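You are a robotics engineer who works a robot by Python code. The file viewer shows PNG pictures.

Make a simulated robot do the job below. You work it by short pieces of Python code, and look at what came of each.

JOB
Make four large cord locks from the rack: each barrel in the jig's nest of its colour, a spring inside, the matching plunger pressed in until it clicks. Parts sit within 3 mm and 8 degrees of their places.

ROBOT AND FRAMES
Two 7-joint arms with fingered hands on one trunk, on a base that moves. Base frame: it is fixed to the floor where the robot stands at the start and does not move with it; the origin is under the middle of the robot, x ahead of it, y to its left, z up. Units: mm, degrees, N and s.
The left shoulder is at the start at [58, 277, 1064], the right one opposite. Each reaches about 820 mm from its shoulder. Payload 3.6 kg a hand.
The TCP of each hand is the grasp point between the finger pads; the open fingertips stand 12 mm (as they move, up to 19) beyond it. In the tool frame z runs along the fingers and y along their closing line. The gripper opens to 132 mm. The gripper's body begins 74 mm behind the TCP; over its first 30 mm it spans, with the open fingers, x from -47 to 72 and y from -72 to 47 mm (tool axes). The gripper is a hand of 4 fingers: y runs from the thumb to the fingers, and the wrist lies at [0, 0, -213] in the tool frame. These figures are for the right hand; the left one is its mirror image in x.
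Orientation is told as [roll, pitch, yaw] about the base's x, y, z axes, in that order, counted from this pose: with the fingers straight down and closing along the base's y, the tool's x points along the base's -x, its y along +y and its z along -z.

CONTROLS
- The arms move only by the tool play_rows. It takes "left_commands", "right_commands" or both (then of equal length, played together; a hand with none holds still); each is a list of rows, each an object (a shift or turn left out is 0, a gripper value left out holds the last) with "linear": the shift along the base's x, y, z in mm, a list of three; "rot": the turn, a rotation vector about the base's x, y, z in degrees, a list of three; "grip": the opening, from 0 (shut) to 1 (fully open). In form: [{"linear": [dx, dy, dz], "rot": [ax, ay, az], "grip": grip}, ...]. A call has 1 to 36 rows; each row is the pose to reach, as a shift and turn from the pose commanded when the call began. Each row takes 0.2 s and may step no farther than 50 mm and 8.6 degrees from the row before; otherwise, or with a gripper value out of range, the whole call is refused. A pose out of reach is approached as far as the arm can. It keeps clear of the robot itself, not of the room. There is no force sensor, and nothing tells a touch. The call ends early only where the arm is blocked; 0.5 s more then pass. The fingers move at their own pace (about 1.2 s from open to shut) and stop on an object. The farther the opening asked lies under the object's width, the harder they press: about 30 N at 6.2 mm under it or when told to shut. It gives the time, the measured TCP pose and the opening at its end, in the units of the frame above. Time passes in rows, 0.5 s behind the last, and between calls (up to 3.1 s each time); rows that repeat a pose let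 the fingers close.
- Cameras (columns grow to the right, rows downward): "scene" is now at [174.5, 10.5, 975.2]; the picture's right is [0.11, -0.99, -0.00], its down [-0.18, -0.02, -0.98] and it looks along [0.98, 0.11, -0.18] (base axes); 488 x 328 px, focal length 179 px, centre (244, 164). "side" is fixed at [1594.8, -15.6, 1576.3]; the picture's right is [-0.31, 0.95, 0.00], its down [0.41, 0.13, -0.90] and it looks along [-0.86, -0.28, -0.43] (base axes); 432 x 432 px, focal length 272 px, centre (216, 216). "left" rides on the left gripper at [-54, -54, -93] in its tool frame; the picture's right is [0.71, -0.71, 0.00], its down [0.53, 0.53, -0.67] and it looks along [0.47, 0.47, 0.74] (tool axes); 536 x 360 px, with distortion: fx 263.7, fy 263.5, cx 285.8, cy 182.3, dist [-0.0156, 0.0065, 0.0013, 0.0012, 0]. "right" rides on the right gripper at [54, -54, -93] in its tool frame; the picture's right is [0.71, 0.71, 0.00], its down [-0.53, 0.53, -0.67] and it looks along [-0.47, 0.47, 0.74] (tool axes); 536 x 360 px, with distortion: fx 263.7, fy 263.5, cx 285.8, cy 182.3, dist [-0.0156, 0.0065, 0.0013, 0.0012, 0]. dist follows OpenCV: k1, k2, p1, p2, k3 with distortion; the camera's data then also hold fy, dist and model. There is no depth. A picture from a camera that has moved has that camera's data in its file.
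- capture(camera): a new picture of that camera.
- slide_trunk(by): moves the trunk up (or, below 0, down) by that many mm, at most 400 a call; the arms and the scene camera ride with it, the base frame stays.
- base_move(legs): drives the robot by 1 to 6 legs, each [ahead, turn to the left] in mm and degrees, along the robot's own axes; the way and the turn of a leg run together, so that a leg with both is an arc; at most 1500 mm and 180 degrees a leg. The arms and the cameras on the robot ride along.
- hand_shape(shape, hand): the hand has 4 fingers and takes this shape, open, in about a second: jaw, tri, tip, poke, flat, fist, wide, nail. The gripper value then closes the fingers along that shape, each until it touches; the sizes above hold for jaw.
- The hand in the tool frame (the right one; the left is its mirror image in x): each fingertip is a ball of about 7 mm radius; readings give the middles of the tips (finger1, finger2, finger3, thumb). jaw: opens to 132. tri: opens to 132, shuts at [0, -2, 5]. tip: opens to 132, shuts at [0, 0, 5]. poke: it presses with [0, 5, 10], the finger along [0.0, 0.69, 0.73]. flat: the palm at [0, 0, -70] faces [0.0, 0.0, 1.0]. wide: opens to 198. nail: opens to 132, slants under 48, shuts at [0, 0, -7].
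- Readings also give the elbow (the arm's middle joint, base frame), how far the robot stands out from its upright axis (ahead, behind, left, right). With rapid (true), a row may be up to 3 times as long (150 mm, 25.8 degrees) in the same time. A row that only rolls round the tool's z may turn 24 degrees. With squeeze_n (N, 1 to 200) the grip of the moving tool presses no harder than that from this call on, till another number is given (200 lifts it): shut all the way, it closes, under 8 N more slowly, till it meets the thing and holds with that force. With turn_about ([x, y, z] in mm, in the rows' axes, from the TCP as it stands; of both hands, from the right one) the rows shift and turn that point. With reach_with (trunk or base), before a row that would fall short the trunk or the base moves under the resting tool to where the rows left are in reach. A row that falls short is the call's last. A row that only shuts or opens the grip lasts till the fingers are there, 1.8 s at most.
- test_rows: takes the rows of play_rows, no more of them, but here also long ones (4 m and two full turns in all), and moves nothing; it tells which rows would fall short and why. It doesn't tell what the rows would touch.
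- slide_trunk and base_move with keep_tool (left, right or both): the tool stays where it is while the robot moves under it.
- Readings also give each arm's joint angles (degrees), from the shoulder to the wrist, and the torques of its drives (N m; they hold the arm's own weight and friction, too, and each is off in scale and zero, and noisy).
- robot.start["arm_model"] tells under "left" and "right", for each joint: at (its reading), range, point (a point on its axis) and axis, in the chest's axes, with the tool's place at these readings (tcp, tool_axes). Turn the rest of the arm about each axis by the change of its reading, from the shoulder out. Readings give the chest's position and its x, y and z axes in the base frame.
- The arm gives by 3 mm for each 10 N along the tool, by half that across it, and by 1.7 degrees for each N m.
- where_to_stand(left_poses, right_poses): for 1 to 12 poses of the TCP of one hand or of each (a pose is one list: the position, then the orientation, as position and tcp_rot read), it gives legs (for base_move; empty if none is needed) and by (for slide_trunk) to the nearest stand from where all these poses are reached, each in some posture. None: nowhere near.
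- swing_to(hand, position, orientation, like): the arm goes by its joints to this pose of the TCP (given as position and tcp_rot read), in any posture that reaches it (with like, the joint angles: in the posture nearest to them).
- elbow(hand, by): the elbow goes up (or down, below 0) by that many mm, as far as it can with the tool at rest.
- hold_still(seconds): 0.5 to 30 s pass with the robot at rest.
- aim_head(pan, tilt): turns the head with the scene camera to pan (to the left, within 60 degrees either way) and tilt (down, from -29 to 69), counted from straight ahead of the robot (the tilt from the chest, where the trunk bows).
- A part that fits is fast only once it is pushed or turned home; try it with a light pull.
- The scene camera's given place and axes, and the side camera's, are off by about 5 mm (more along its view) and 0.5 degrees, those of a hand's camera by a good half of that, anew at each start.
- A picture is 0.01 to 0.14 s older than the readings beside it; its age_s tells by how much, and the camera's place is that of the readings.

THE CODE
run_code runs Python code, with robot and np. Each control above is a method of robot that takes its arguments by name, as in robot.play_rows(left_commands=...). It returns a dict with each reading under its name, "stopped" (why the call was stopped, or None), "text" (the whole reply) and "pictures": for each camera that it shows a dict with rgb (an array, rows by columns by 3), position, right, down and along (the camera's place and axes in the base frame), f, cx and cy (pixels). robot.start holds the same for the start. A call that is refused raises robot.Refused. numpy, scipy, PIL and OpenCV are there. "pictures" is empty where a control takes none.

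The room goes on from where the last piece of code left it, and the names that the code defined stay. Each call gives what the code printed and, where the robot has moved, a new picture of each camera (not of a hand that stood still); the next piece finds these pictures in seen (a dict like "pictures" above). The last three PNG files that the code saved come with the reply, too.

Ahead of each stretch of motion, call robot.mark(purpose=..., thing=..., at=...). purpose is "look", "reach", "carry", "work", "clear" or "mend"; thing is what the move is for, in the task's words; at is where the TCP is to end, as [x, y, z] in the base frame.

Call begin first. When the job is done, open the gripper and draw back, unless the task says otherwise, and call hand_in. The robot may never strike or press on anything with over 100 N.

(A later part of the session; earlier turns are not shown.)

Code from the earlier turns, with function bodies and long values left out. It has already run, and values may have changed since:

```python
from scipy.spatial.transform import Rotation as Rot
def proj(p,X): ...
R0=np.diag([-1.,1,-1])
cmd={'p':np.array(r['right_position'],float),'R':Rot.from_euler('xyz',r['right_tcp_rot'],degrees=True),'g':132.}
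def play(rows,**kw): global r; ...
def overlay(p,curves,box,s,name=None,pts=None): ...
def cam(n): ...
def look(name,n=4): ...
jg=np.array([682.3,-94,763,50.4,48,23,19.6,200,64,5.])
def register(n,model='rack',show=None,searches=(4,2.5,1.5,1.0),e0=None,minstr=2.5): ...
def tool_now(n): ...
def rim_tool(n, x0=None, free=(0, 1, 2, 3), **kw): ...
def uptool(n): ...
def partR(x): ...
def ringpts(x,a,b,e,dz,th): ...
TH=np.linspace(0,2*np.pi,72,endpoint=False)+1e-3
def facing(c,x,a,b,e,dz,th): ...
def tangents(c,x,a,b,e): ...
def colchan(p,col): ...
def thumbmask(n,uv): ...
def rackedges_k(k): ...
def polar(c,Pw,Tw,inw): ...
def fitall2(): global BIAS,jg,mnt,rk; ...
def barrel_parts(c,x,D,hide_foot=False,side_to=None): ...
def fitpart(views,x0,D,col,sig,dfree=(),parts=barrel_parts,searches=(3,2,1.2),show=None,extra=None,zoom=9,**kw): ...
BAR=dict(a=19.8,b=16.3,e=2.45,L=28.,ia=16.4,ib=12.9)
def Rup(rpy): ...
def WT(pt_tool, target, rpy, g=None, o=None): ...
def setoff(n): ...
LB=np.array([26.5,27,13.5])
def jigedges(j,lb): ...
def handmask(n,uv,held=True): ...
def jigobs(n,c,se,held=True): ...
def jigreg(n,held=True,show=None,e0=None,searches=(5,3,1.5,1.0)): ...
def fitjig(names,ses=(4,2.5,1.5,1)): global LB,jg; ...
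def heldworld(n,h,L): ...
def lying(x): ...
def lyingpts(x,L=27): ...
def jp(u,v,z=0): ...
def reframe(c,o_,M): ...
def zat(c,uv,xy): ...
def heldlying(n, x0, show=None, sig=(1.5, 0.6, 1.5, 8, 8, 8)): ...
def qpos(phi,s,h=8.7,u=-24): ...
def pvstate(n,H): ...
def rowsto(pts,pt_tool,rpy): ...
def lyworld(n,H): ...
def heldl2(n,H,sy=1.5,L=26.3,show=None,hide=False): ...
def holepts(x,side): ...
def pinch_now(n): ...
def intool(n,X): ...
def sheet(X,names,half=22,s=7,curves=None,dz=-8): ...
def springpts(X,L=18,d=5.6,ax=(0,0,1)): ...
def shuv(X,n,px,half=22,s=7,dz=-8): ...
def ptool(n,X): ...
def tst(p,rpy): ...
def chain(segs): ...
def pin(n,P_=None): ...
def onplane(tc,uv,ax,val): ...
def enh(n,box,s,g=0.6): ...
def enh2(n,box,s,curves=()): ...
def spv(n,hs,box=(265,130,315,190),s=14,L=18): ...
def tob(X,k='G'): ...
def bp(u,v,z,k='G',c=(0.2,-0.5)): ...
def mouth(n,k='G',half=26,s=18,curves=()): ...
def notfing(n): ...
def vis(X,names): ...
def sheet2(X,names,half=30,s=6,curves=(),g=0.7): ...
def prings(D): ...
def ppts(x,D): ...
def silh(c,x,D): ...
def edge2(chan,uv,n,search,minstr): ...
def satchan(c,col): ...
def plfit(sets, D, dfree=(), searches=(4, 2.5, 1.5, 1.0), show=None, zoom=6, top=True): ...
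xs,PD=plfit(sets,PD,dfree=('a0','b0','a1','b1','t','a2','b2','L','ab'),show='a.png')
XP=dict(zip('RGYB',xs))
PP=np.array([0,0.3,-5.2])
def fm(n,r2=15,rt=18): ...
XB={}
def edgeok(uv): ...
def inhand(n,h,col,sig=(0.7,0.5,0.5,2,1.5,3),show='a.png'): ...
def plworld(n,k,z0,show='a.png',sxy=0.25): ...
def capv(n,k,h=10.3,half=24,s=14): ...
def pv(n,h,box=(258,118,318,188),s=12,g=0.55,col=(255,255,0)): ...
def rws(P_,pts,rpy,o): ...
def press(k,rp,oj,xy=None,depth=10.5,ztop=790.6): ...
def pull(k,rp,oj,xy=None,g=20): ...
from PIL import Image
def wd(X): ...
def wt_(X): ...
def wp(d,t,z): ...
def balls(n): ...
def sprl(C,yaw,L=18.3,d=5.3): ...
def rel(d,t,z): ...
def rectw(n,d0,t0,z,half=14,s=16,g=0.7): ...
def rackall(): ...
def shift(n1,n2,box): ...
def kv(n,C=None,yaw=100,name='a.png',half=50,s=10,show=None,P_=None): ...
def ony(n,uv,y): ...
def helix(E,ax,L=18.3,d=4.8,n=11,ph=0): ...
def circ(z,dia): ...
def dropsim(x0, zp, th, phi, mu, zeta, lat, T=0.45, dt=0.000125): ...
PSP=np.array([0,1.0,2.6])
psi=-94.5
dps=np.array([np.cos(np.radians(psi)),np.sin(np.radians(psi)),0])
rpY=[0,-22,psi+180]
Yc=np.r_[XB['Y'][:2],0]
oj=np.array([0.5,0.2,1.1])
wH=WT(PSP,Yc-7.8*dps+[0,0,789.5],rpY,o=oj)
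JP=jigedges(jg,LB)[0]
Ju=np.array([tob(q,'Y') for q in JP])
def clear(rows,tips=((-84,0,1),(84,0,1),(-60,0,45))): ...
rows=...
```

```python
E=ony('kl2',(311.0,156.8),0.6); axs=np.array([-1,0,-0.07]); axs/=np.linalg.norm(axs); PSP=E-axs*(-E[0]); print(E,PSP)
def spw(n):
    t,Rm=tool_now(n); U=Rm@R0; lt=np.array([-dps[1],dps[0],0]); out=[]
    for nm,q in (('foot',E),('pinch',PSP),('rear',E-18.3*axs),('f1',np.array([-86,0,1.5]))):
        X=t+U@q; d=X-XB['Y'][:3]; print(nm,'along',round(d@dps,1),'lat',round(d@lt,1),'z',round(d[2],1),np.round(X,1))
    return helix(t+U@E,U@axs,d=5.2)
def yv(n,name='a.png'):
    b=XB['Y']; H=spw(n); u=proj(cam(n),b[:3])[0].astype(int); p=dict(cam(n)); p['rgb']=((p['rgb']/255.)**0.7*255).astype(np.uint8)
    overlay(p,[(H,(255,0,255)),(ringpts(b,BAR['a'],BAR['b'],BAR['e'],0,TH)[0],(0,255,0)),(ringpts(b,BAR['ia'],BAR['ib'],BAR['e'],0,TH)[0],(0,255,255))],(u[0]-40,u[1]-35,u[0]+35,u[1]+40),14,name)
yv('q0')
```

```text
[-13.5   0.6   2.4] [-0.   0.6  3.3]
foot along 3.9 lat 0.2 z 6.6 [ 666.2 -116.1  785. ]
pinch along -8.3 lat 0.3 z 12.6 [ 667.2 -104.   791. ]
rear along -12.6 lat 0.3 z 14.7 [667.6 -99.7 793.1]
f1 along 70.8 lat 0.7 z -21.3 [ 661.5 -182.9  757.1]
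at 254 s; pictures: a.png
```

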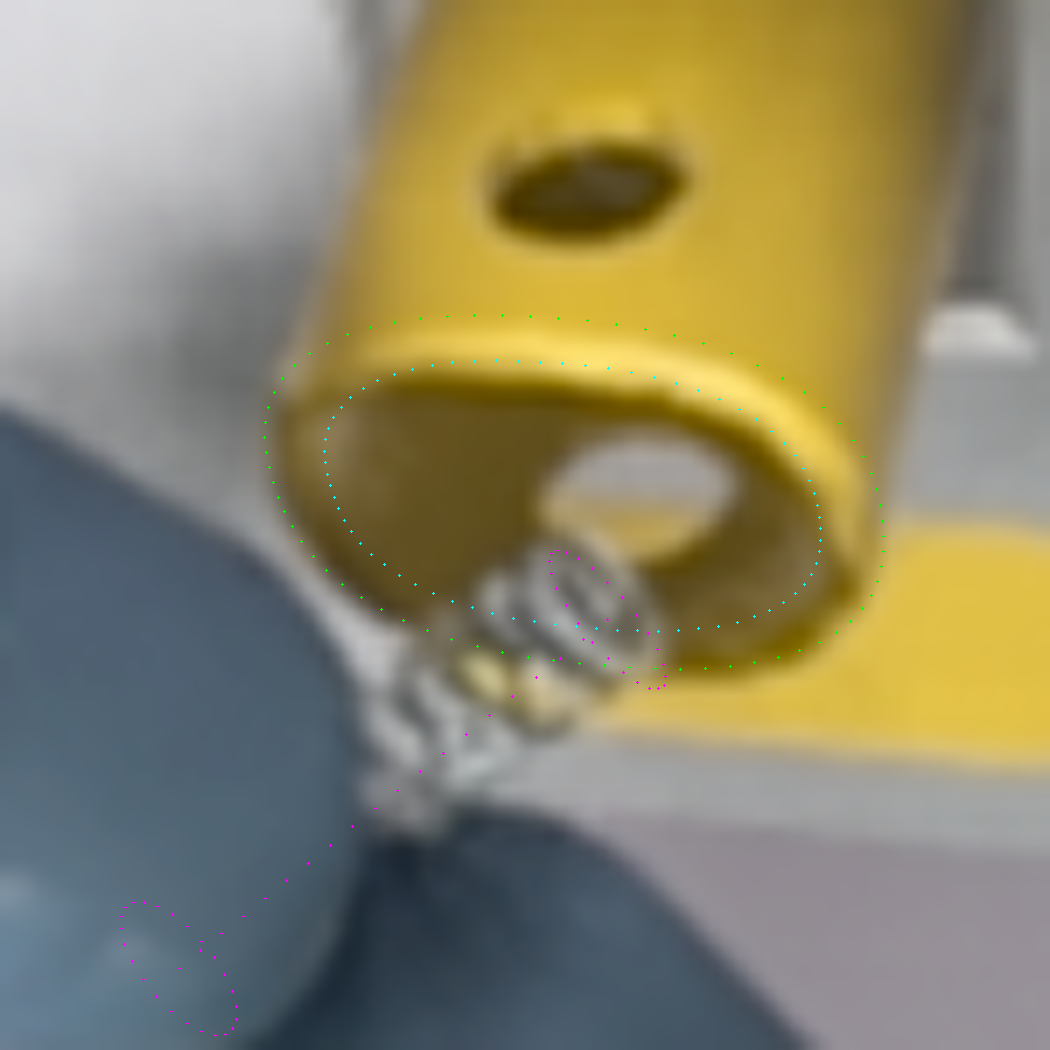

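```python
ltv=np.array([-dps[1],dps[0],0])
rows=[{'linear':(dps*a+ltv*l+[0,0,z]).tolist()} for a,l,z in [(0.1,-0.2,-2.2),(0.2,-0.5,-4.8),(0.2,-0.6,-6.5),(0.2,-0.6,-7.2)]]
play(rows)
look('q1',8); jigreg('q1',held=True); setoff('q1'); yv('q1')
```

```text
124 t 255.4 cmd [ 667.9 -103.5  781. ] [  0.  -22.   85.5] got [667.4, -103.4, 782.2] [0.1, -21.9, 85.3] w 0.0 tips [[86.8, -0.6, -1.8], [0.6, 5.9, -6.9], [-86.3, -0.4, -0.6], [0.3, -5.3, -7.4]] q [48.8, 123.5, -87.2, 123.0, 119.2, -25.7, -131.4] tq [3.24, 9.15, 3.93, -1.4, -0.11, 0.27, 0.04]
q1 true tcp [667.86, -103.15, 780.68] [0.06, -21.97, 85.34] off [0.01, -0.38, 0.31] [0.03, -0.06, 0.13]
jigreg q1 [-0.74, 0.25, -0.35, -0.04, -0.03, -0.08] n 83 med 0.09 sd [0.16, 0.11, 0.19]
off [0.75, -0.63, 0.66]
foot along 4.0 lat -0.6 z -0.9 [ 665.4 -116.2  777.5]
pinch along -8.1 lat -0.5 z 5.0 [ 666.4 -104.1  783.4]
rear along -12.4 lat -0.5 z 7.1 [666.8 -99.8 785.5]
f1 along 70.9 lat -0.1 z -28.8 [ 660.6 -183.   749.6]
at 255 s; pictures: scene, right, side, a.png
```

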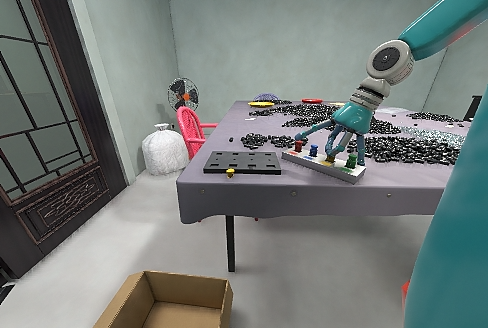

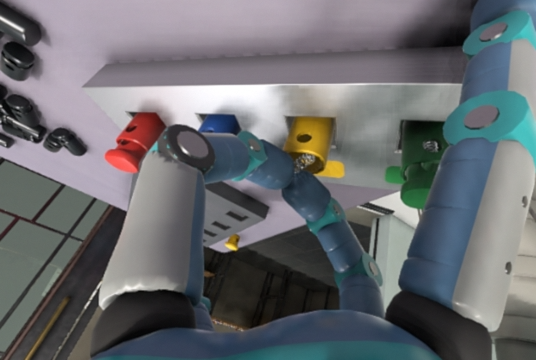

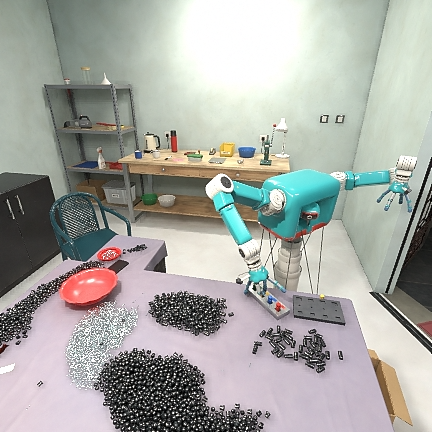

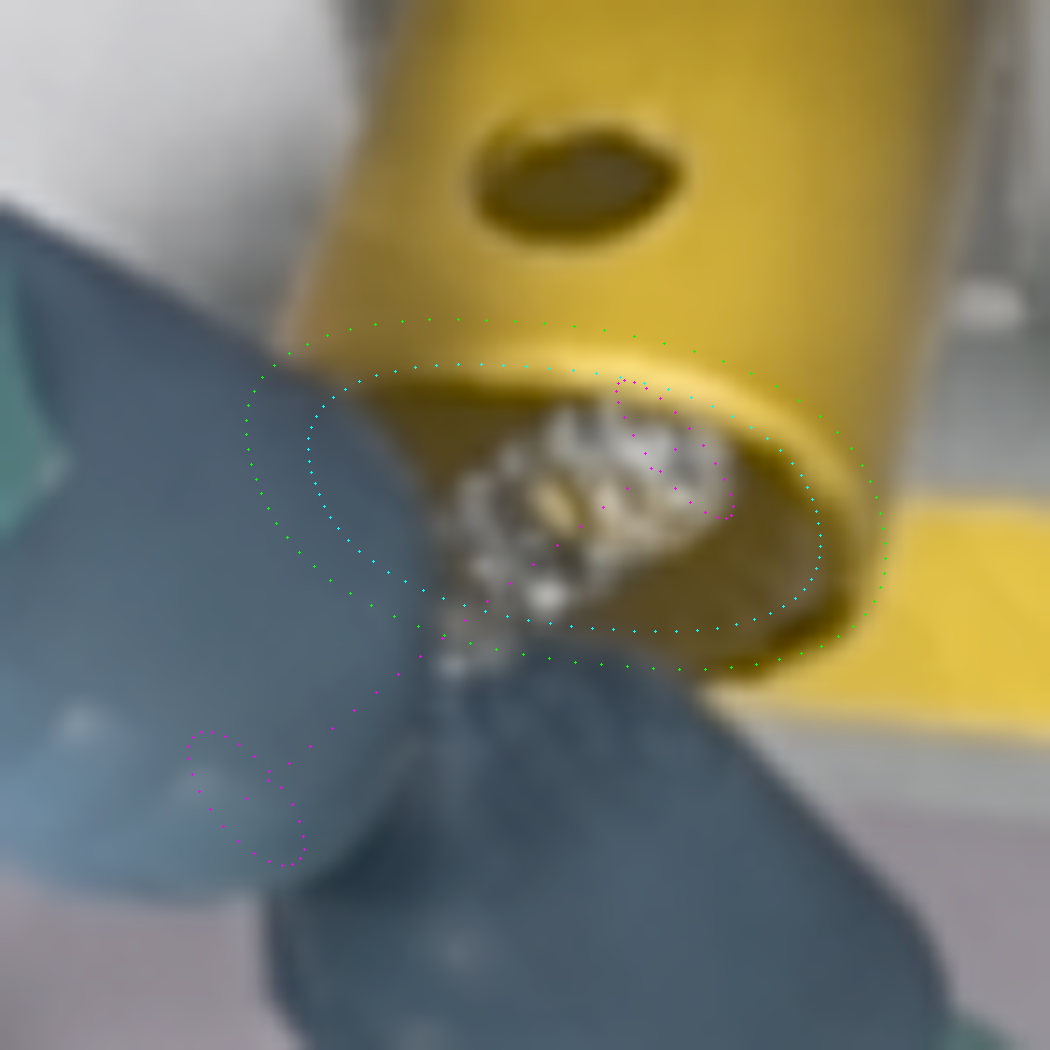

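```python
play([{'grip':17/132}])
```

```text
125 t 256.9 cmd [ 667.9 -103.5  781. ] [  0.  -22.   85.5] got [667.5, -103.4, 782.5] [0.1, -21.9, 85.4] w 17.7 tips [[93.5, -0.3, -8.0], [-0.4, 15.3, -7.1], [-96.4, -0.2, -9.0], [0.4, -14.0, -7.0]] q [48.8, 123.5, -87.2, 123.0, 119.3, -25.7, -131.4] tq [3.63, 9.3, 3.82, -1.64, -0.04, 0.19, -0.01]
at 257 s; pictures: scene, right, side
```

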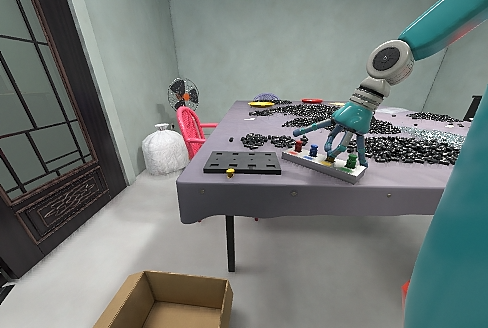

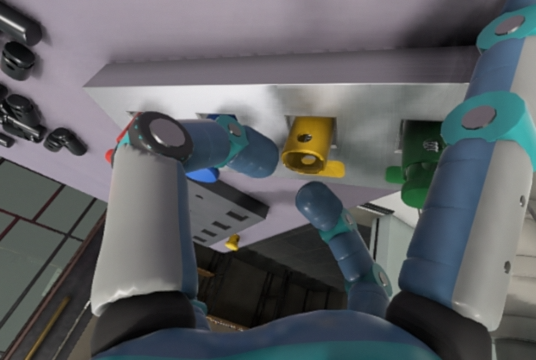

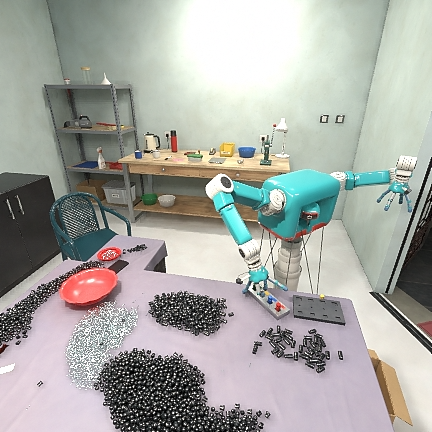

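```python
look('q2',8); jigreg('q2',held=True); 
b=XB['Y']; u=proj(cam('q2'),b[:3])[0].astype(int); p=dict(cam('q2')); p['rgb']=((p['rgb']/255.)**0.6*255).astype(np.uint8)
seat=springpts(np.r_[b[:2],771.6],L=18.3,d=5.2)
Image.fromarray(np.hstack([overlay(p,c,(u[0]-36,u[1]-42,u[0]+34,u[1]+33),11) for c in ([],[(seat,(255,0,255))])])).save('a.png')
```

```text
q2 true tcp [667.9, -103.14, 780.98] [0.03, -21.98, 85.36] off [-0.03, -0.4, 0.01] [0.01, -0.03, 0.13]
jigreg q2 [-0.63, 0.33, -0.46, -0.03, -0.03, -0.09] n 85 med 0.11 sd [0.16, 0.11, 0.18]
at 257 s; pictures: a.png
```

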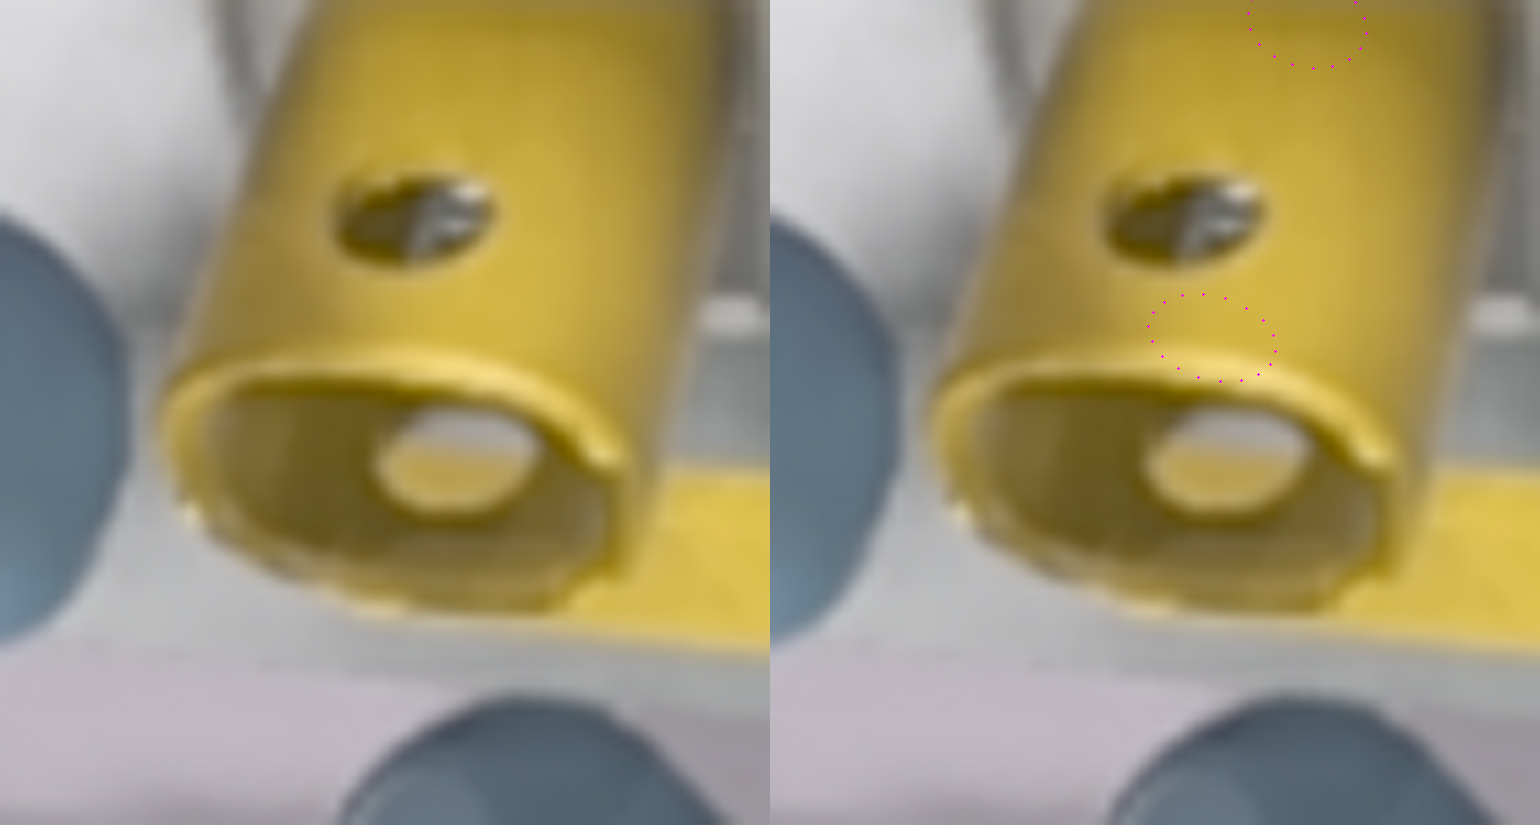

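```python
p0=cmd['p'].copy()
rows=chain([([(p0+[0,0,12],[0,-19,85.5],None),([664,-98,808],[0,-8,81],None),([650,-76,818],[0,0,70],None)],12,6)])
clear(rows,tips=((-96,0,9.5),(96,0,9.5),(0,15,7)))
robot.mark(purpose='clear',thing='spring',at=[650,-76,818])
play(rows)
robot.mark(purpose='reach',thing='yellow plunger',at=[582,135,761])
r=robot.hand_shape(shape='tip',hand='right'); cmd['g']=132
look('q3',8); jigreg('q3',held=True,show='b.png')
b=XB['Y']; u=proj(cam('q3'),b[:3])[0].astype(int); p=dict(cam('q3')); p['rgb']=((p['rgb']/255.)**0.6*255).astype(np.uint8); print(u)
y0=max(u[1]-35,0)
Image.fromarray(np.hstack([overlay(p,c,(u[0]-35,y0,u[0]+35,y0+70),11) for c in ([],[(seat,(255,0,255)),(ringpts(b,BAR['a'],BAR['b'],BAR['e'],0,TH)[0],(0,255,0))])])).save('a.png')
```

```text
[ 668. -104.  786.] [([-68.0, -49.0, 761.0], 34), ([78.0, 54.0, 830.0], 52), ([-3.0, 15.0, 793.0], -3)]
[ 668. -103.  795.] [([-70.0, -49.0, 774.0], 35), ([80.0, 55.0, 834.0], 55), ([-3.0, 16.0, 802.0], 4)]
[ 667. -102.  802.] [([-72.0, -46.0, 789.0], 32), ([84.0, 57.0, 833.0], 55), ([-1.0, 18.0, 809.0], 11)]
[664. -99. 807.] [([-73.0, -39.0, 802.0], 29), ([90.0, 58.0, 831.0], 54), ([1.0, 23.0, 814.0], 18)]
[661. -94. 812.] [([-74.0, -30.0, 812.0], 28), ([94.0, 60.0, 830.0], 54), ([3.0, 28.0, 818.0], 25)]
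[656. -86. 815.] [([-74.0, -16.0, 821.0], 28), ([101.0, 64.0, 829.0], 57), ([7.0, 38.0, 822.0], 34)]
[652. -80. 817.] [([-73.0, -3.0, 826.0], 30), ([106.0, 66.0, 828.0], 59), ([11.0, 46.0, 824.0], 41)]
[650. -76. 818.] [([-73.0, 4.0, 828.0], 32), ([108.0, 68.0, 828.0], 60), ([13.0, 50.0, 825.0], 45)]
126 t 258.9 cmd [650. -76. 818.] [ 0.  0. 70.] got [650.6, -76.3, 819.1] [0.1, -0.1, 70.0] w 17.6 tips [[93.5, -0.3, -8.0], [-0.4, 15.3, -7.1], [-96.4, -0.2, -9.0], [0.4, -14.0, -7.0]] q [48.2, 114.7, -63.9, 125.4, 99.3, -62.4, -81.4] tq [6.89, 8.9, 4.41, -2.04, 0.01, -0.11, -0.04]
q3 true tcp [650.59, -75.53, 816.64] [0.17, -0.09, 69.95] off [-0.59, -0.47, 1.36] [-0.14, -0.13, 0.05]
jigreg q3 [-0.64, 0.03, 0.26, 0.05, -0.05, 0.03] n 141 med 0.12 sd [0.2, 0.18, 0.13]
[289  48]
at 260 s; pictures: scene, right, side, b.png, a.png
```

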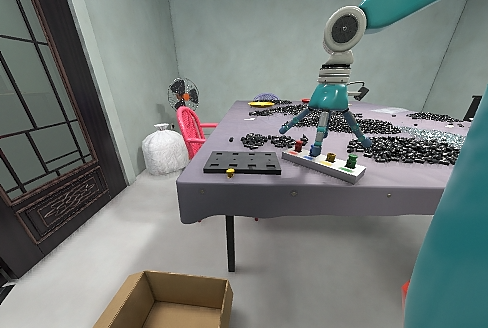

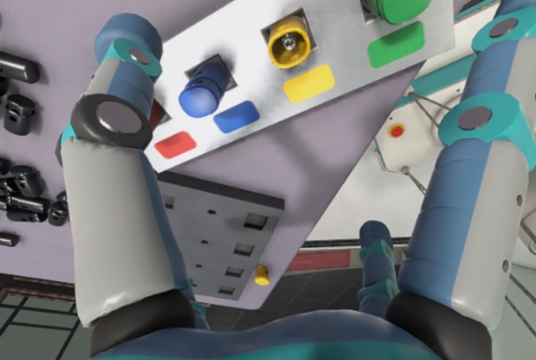

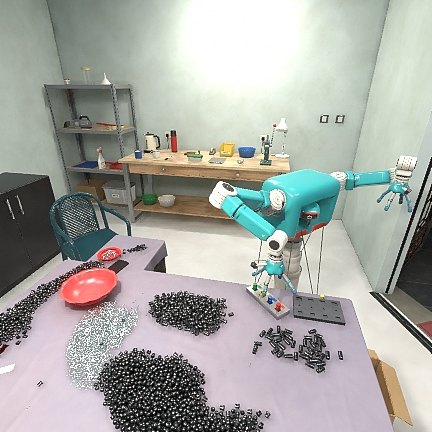

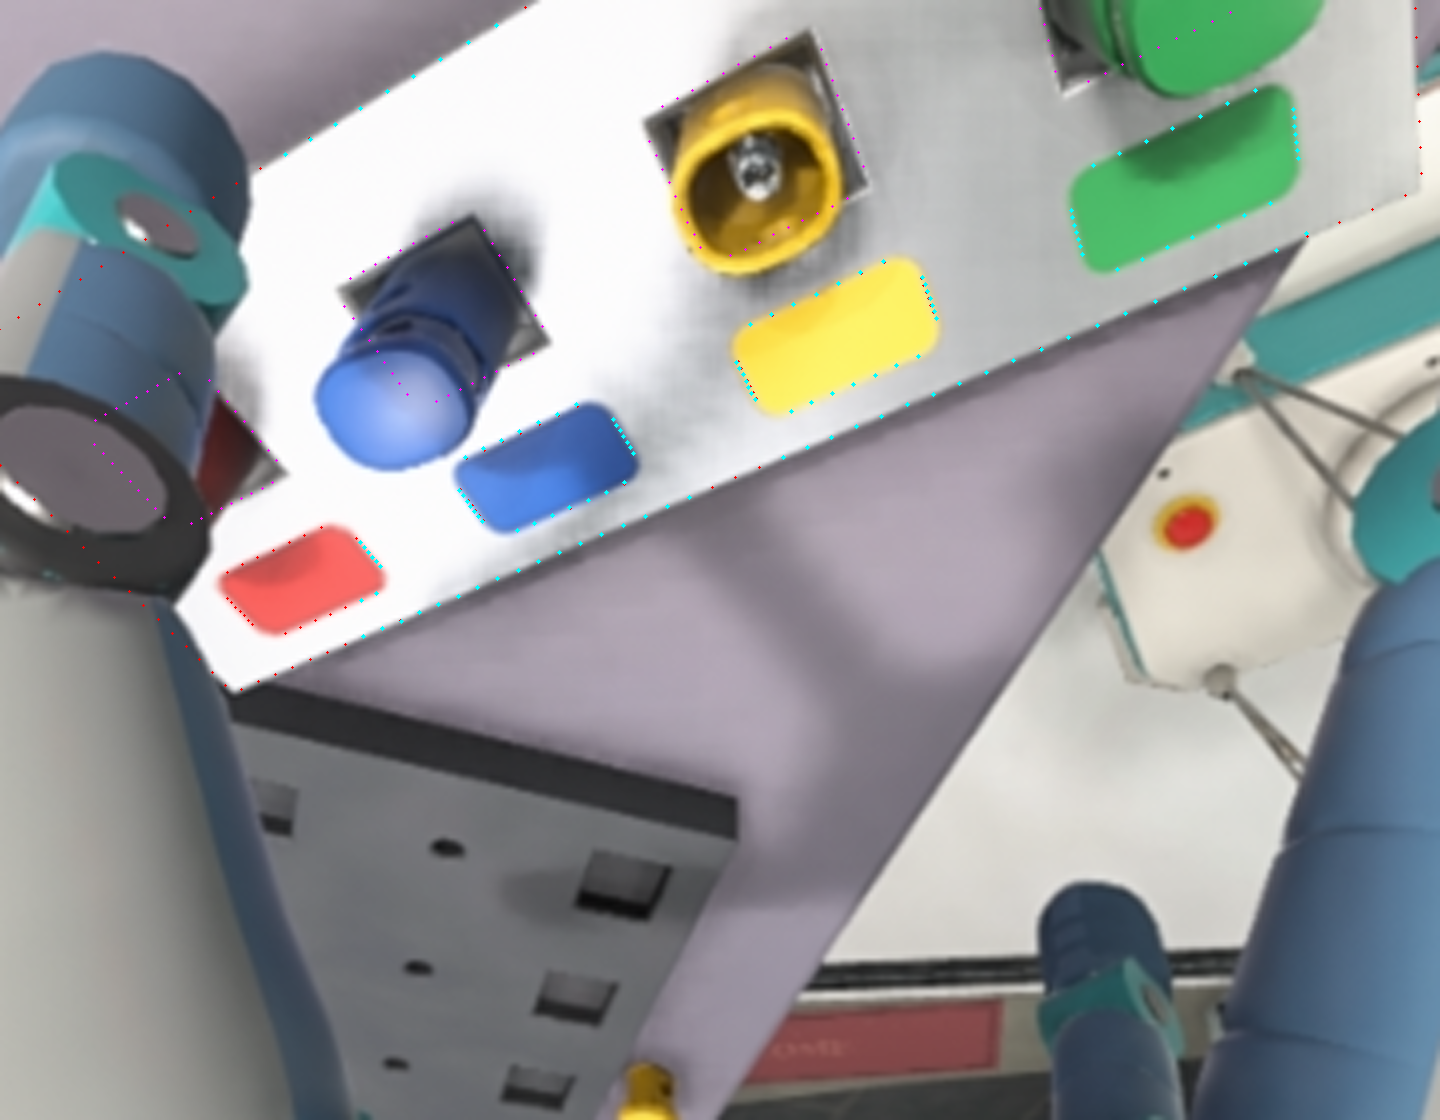

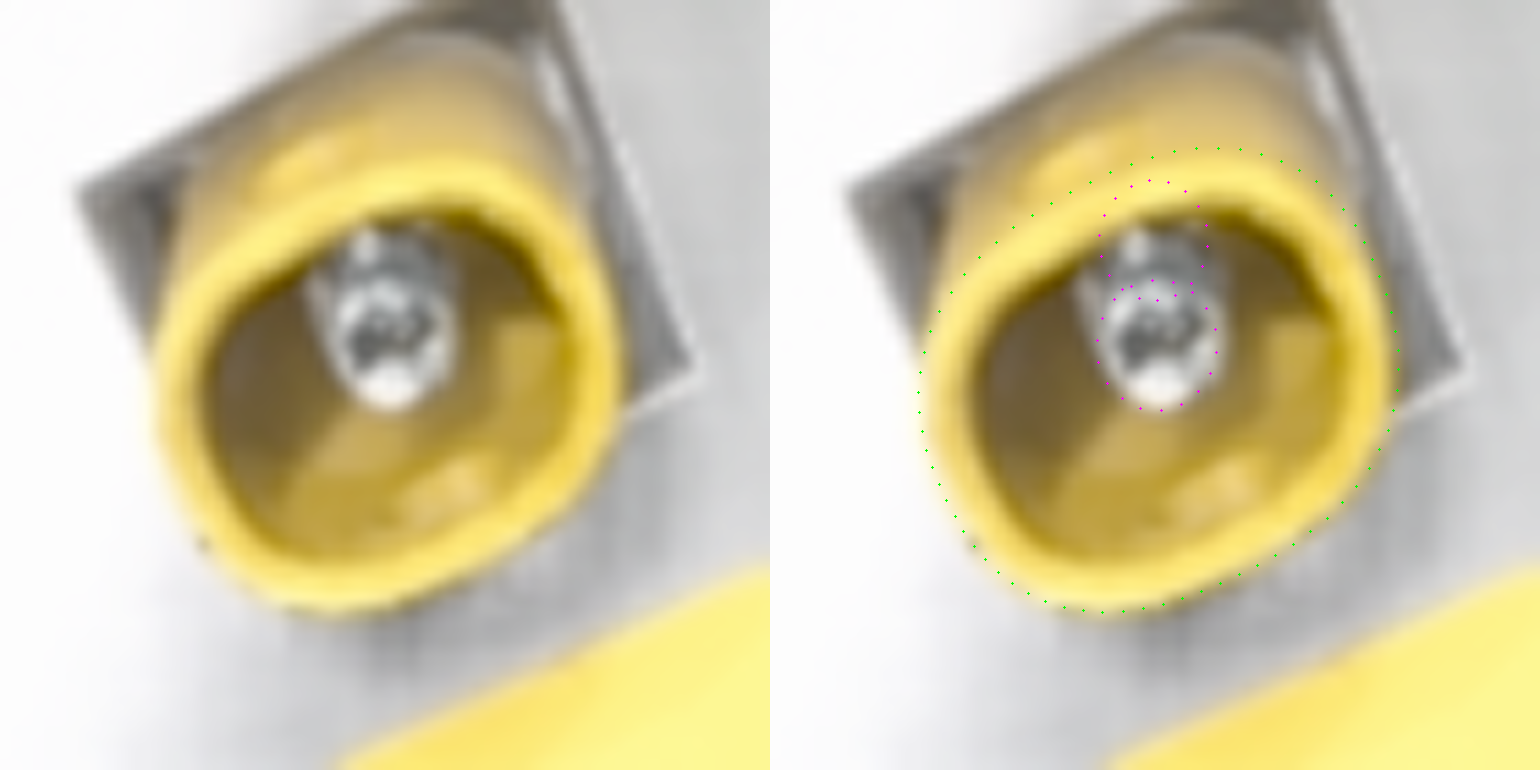

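```python
xs_,_=fitpart([(cam('q3'),fm('q3')),(cam('q2'),None)],XB['Y'],BAR,'Y',[1,1,0.2,3,0.3,0.3],show='a.png')
robot.mark(purpose='reach',thing='yellow plunger',at=[582,135,761])
oR=np.array([0.5,0,0.6]); xp=XP['Y']
rows=chain([([([615,20,812],[0,0,30],50),WT(PP,[586,122,780],-12,22,o=oR)],30,8),([WT(PP,[xp[0],xp[1],764.5],-16,21,o=oR)],8,5)])
clear(rows,tips=((-96,0,9.5),(96,0,9.5),(0,-50,-5)))
play(rows,squeeze_n=20)
```

```text
pose [666.35, -112.33, 778.89, 53.12, -0.07, 0.19] {} n [95, 64] cost 43.4 sd [0.04, 0.05, 0.08, 1.03, 0.21, 0.19]
[647. -68. 818.] [([-70.0, 17.0, 827.0], 33), ([114.0, 70.0, 827.0], 63), ([36.0, -4.0, 813.0], 14)]
[640. -51. 817.] [([-64.0, 45.0, 827.0], 44), ([126.0, 74.0, 827.0], 70), ([38.0, 10.0, 812.0], 14)]
[633. -34. 817.] [([-56.0, 73.0, 826.0], 64), ([136.0, 78.0, 826.0], 76), ([41.0, 26.0, 812.0], 18)]
[627. -16. 815.] [([-46.0, 100.0, 825.0], 88), ([145.0, 82.0, 825.0], 83), ([44.0, 41.0, 810.0], 28)]
[621.   1. 814.] [([-35.0, 127.0, 823.0], 114), ([152.0, 86.0, 823.0], 89), ([48.0, 58.0, 809.0], 42)]
[616.  18. 812.] [([-22.0, 154.0, 822.0], 140), ([159.0, 90.0, 822.0], 95), ([51.0, 75.0, 807.0], 58)]
[610.  35. 810.] [([-8.0, 180.0, 820.0], 164), ([164.0, 94.0, 820.0], 100), ([56.0, 92.0, 805.0], 74)]
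[605.  52. 807.] [([8.0, 205.0, 816.0], 188), ([168.0, 98.0, 816.0], 105), ([60.0, 110.0, 802.0], 92)]
[600.  69. 803.] [([25.0, 229.0, 812.0], 212), ([170.0, 104.0, 812.0], 110), ([65.0, 129.0, 798.0], 111)]
[595.  86. 798.] [([44.0, 252.0, 807.0], 234), ([172.0, 110.0, 807.0], 115), ([71.0, 148.0, 793.0], 130)]
[591. 104. 792.] [([64.0, 274.0, 802.0], 255), ([174.0, 117.0, 802.0], 121), ([78.0, 167.0, 787.0], 148)]
[588. 116. 788.] [([78.0, 289.0, 797.0], 270), ([174.0, 122.0, 797.0], 126), ([83.0, 181.0, 783.0], 161)]
[586. 122. 786.] [([85.0, 296.0, 795.0], 276), ([174.0, 125.0, 795.0], 128), ([85.0, 188.0, 781.0], 168)]
[586. 124. 784.] [([87.0, 298.0, 793.0], 278), ([174.0, 126.0, 793.0], 129), ([86.0, 189.0, 779.0], 170)]
[585. 127. 779.] [([91.0, 302.0, 789.0], 282), ([175.0, 129.0, 789.0], 131), ([88.0, 193.0, 774.0], 174)]
[584. 131. 775.] [([95.0, 306.0, 784.0], 286), ([175.0, 131.0, 784.0], 133), ([90.0, 197.0, 770.0], 178)]
[583. 133. 772.] [([98.0, 308.0, 781.0], 288), ([175.0, 133.0, 781.0], 135), ([91.0, 200.0, 767.0], 180)]
[583. 134. 770.] [([99.0, 310.0, 780.0], 290), ([175.0, 134.0, 780.0], 136), ([91.0, 202.0, 765.0], 182)]
127 t 263.8 cmd [582.7 134.4 770.3] [  0.   0. -16.] got [582.2, 133.1, 769.7] [-0.3, 0.0, -16.1] w 22.2 tips [[91.8, 0.2, -6.0], [-0.6, 17.4, 4.7], [-96.4, -0.2, -9.0], [-0.2, -18.7, 5.1]] q [64.2, 70.5, -66.2, 112.0, 83.3, -81.4, 34.6] tq [14.54, 5.87, 5.48, 0.0, -0.11, -0.07, 0.06]
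at 264 s; pictures: scene, right, side, a.png
```

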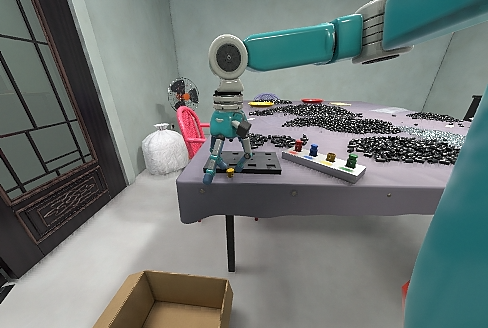

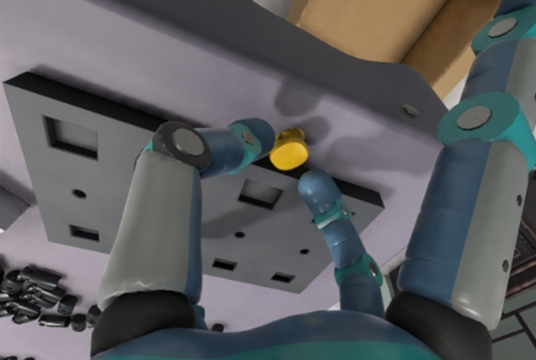

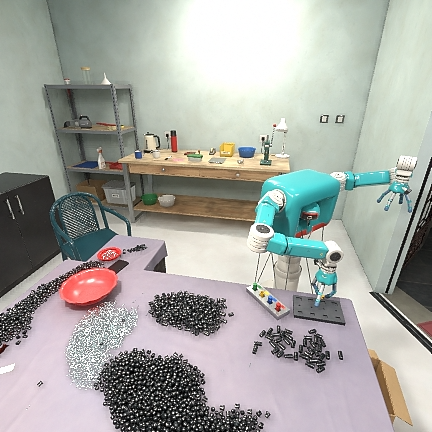

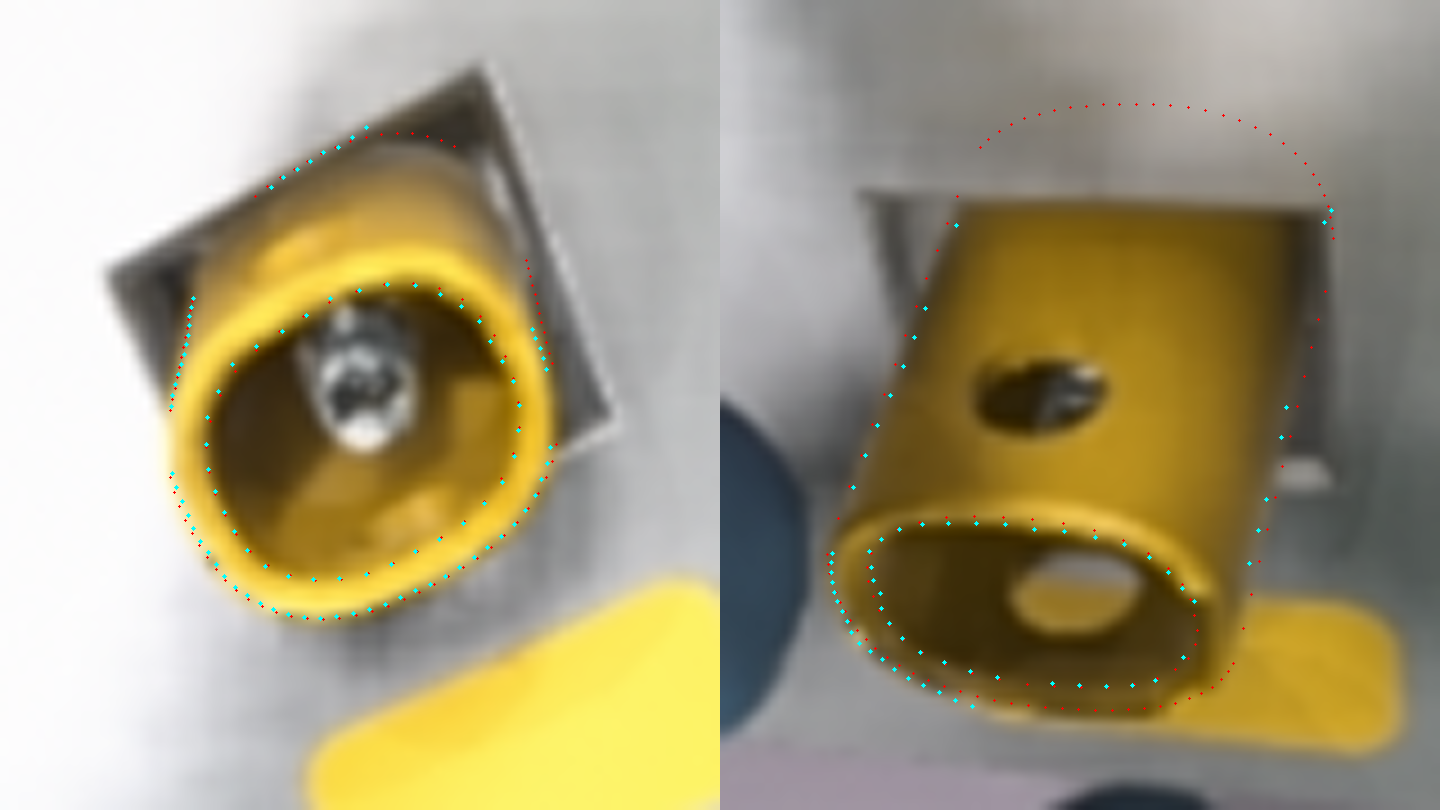

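```python
look('py_pre',6); register('py_pre',show='b.png'); setoff('py_pre')
xs2,_=plfit([dict(col='Y',x=XP['Y'],sig=[1.5,1.5,0.15,6,0.1,0.1],views=[(cam('py_pre'),fm('py_pre'))])],PD,show='a.png',zoom=12)
print(np.round(pin('py_pre',PP),2))
```

```text
py_pre true tcp [582.4, 133.44, 768.4] [-0.32, 0.11, -16.03] off [0.33, 1.0, 1.9] [0.28, -0.19, 0.03]
reg py_pre [0.43, 0.21, -0.12, 0.13, -0.06, -0.07] n 161 med 0.3 sd [0.1, 0.14, 0.12]
off [-0.1, 0.78, 2.01]
Y [582.77, 135.05, 757.67, 145.55, 0.04, 0.02] sd [0.09, 0.07, 0.15, 1.41, 0.1, 0.1] [86]
[582.9 133.9 763.1]
at 264 s; pictures: b.png, a.png
```

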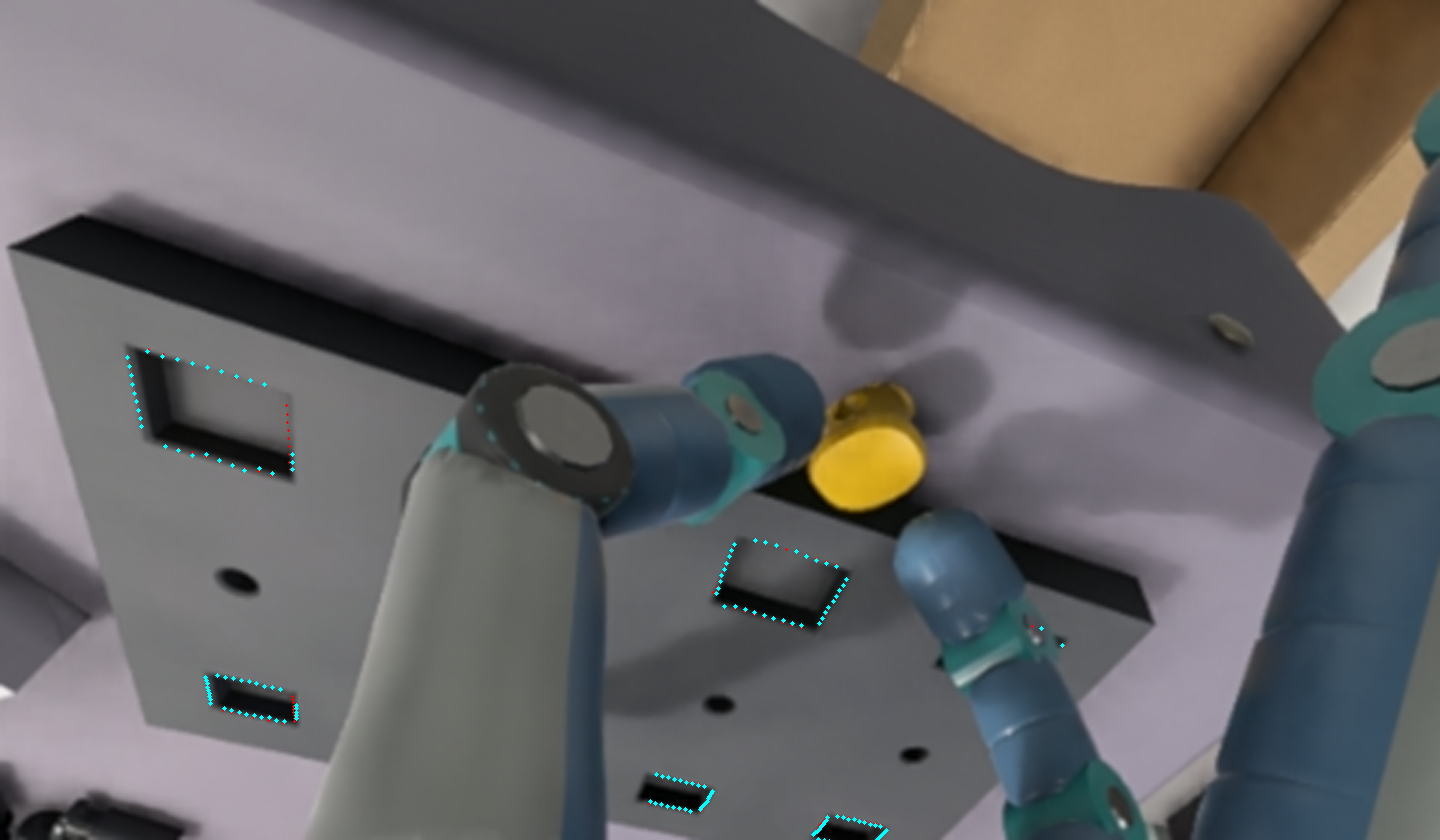

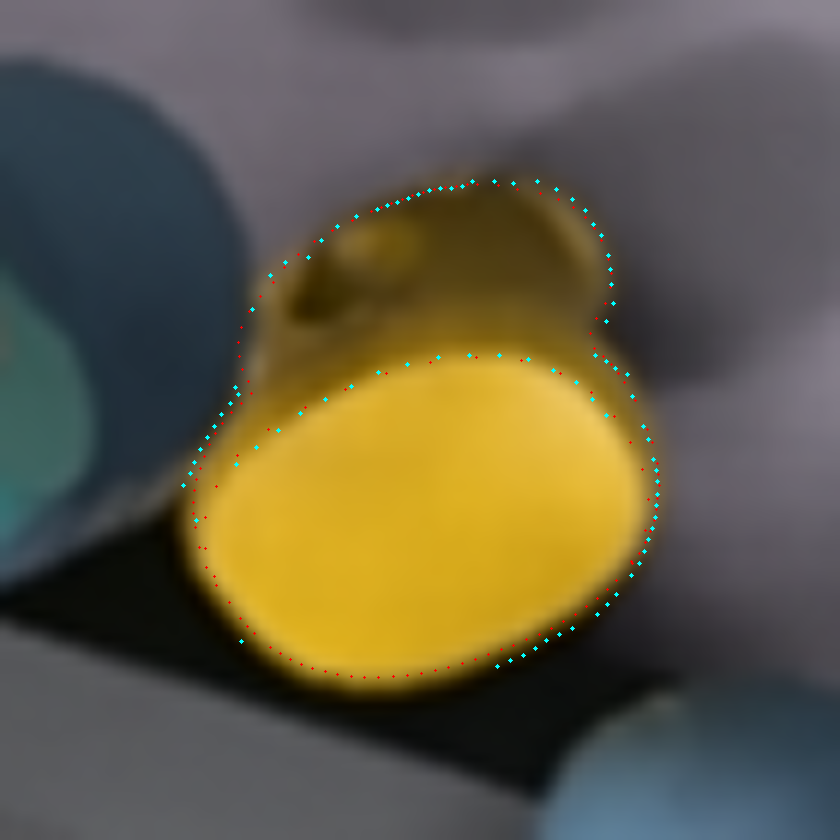

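```python
XP['Y']=xs2[0]; xp=XP['Y']
tgt=np.array([xp[0]-0.2,xp[1]-0.4,755.9]); dl=tgt-pin('py_pre',PP); print(dl)
rows=[{'linear':[dl[0]*a,dl[1]*a,dl[2]*z]} for a,z in [(0.6,0.25),(1,0.6),(1,0.88),(1,1)]]
play(rows,squeeze_n=3)
look('py_at',6); register('py_at'); setoff('py_at')
xs2,_=plfit([dict(col='Y',x=XP['Y'],sig=[1,1,0.15,4,0.1,0.1],views=[(cam('py_at'),fm('py_at'))])],PD,show='a.png',zoom=12)
print(np.round(pin('py_at',PP),2), np.round(intool('py_at',xs2[0]),2))
```

```text
[-0.3  0.7 -7.2]
128 t 264.8 cmd [582.4 135.2 763.1] [  0.   0. -16.] got [583.5, 134.2, 763.2] [-0.3, 0.2, -15.9] w 22.2 tips [[91.8, 0.2, -6.0], [-0.6, 17.4, 4.7], [-96.4, -0.2, -9.0], [-0.2, -18.7, 5.1]] q [63.6, 70.0, -66.5, 111.5, 82.6, -80.9, 34.3] tq [15.06, 7.19, 5.38, 0.7, -0.11, 0.02, 0.01]
py_at true tcp [582.89, 134.76, 762.26] [-0.35, 0.12, -16.06] off [-0.49, 0.42, 0.86] [0.31, -0.21, 0.06]
reg py_at [-0.09, -0.23, 0.21, 0.05, -0.02, -0.02] n 155 med 0.39 sd [0.11, 0.14, 0.16]
off [-0.39, 0.65, 0.65]
Y [582.51, 135.12, 757.89, 148.49, 0.03, 0.06] sd [0.09, 0.06, 0.15, 1.19, 0.1, 0.1] [104]
[582.9 134.8 757.3] [ -0.4   0.5  -4.6 -15.4   0.4  -0.1]
at 265 s; pictures: scene, right, side, a.png
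```

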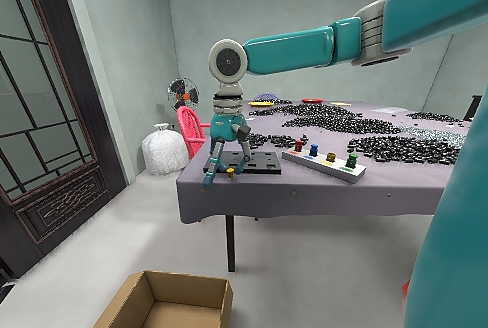

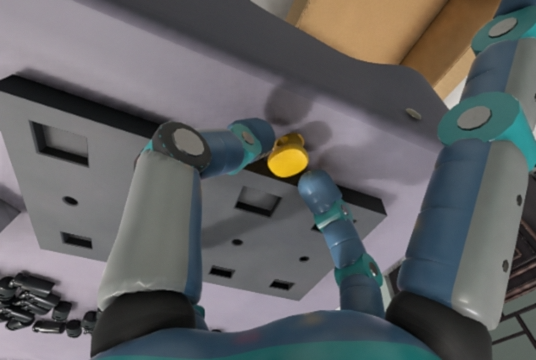

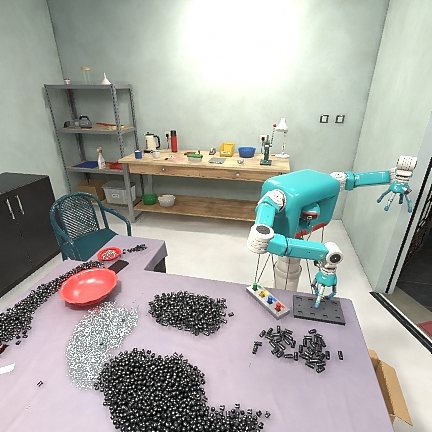

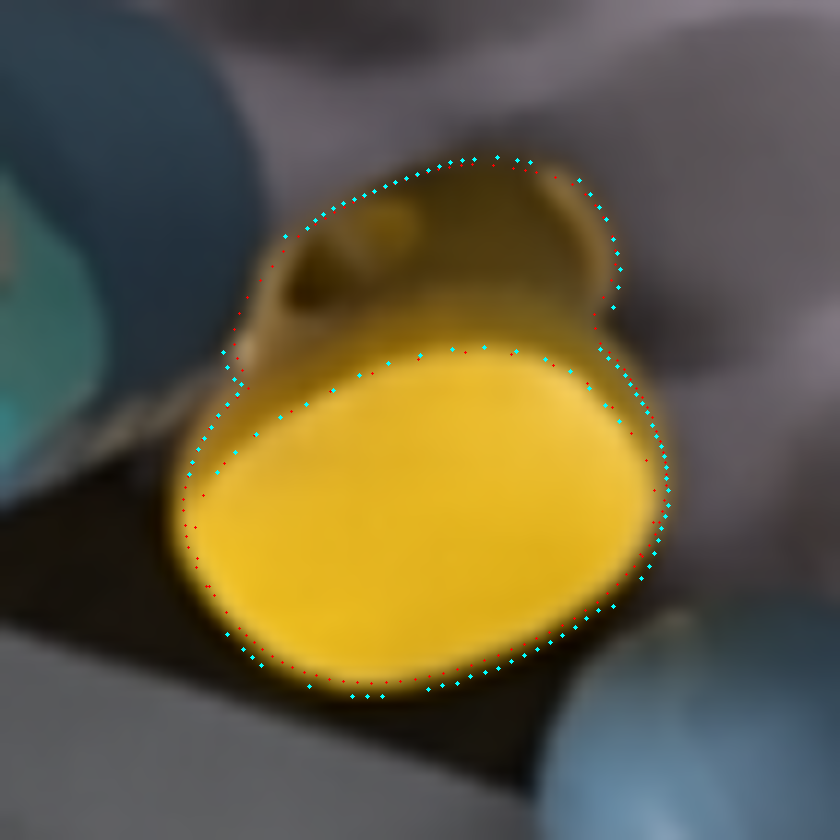

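```python
play([{'linear':[-0.4,0.2,-1.1]},{'linear':[-0.5,0.2,-1.6]},{'linear':[-0.5,0.2,-1.6],'grip':0.0}],squeeze_n=3)
```

```text
129 t 266.2 cmd [581.9 135.4 761.5] [  0.   0. -16.] got [582.7, 134.6, 762.6] [-0.3, 0.2, -15.9] w 13.4 tips [[92.7, 0.1, -5.9], [-0.1, 12.1, 5.4], [-93.2, 0.2, -7.2], [-0.1, -13.8, 4.9]] q [63.5, 70.0, -66.5, 111.4, 82.4, -80.8, 34.3] tq [15.2, 6.22, 5.36, 0.15, -0.07, -0.05, -0.04]
at 266 s; pictures: scene, right, side
```

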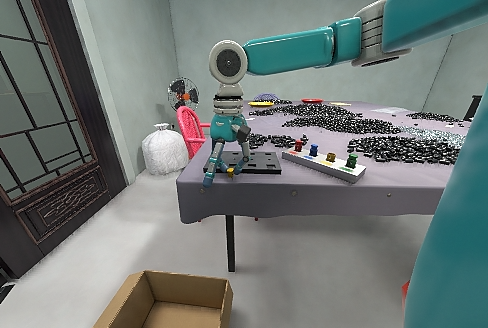

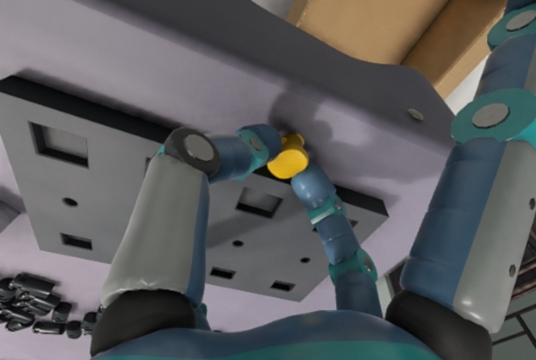

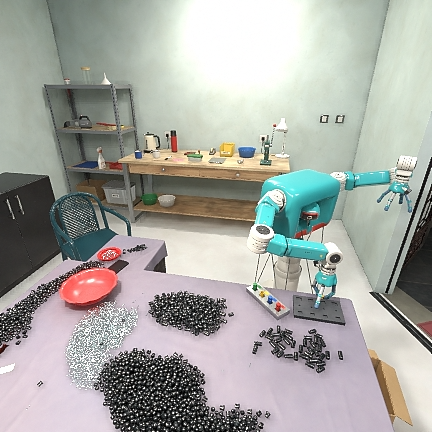

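```python
look('py_grip',6); register('py_grip'); setoff('py_grip')
xs2,_=plfit([dict(col='Y',x=xs2[0],sig=[1,1,0.3,6,2,2],views=[(cam('py_grip'),fm('py_grip'))])],PD,show='a.png',zoom=12)
hY=intool('py_grip',xs2[0]); print(np.round(pin('py_grip',PP),2), np.round(hY,2))
```

```text
py_grip true tcp [584.14, 135.06, 761.51] [-0.2, 0.11, -16.0] off [-2.24, 0.31, 0.0] [0.16, -0.16, -0.0]
reg py_grip [-0.8, -0.75, -0.77, 0.02, -0.08, -0.08] n 159 med 0.28 sd [0.09, 0.13, 0.11]
off [-1.44, 1.06, 0.78]
Y [582.53, 134.18, 758.16, 159.24, 1.02, 0.85] sd [0.17, 0.15, 0.29, 2.27, 0.43, 0.33] [62]
[583.4 134.6 755.5] [-0.7 -0.3 -2.6 -4.8  0.9  1. ]
at 266 s; pictures: a.png
```

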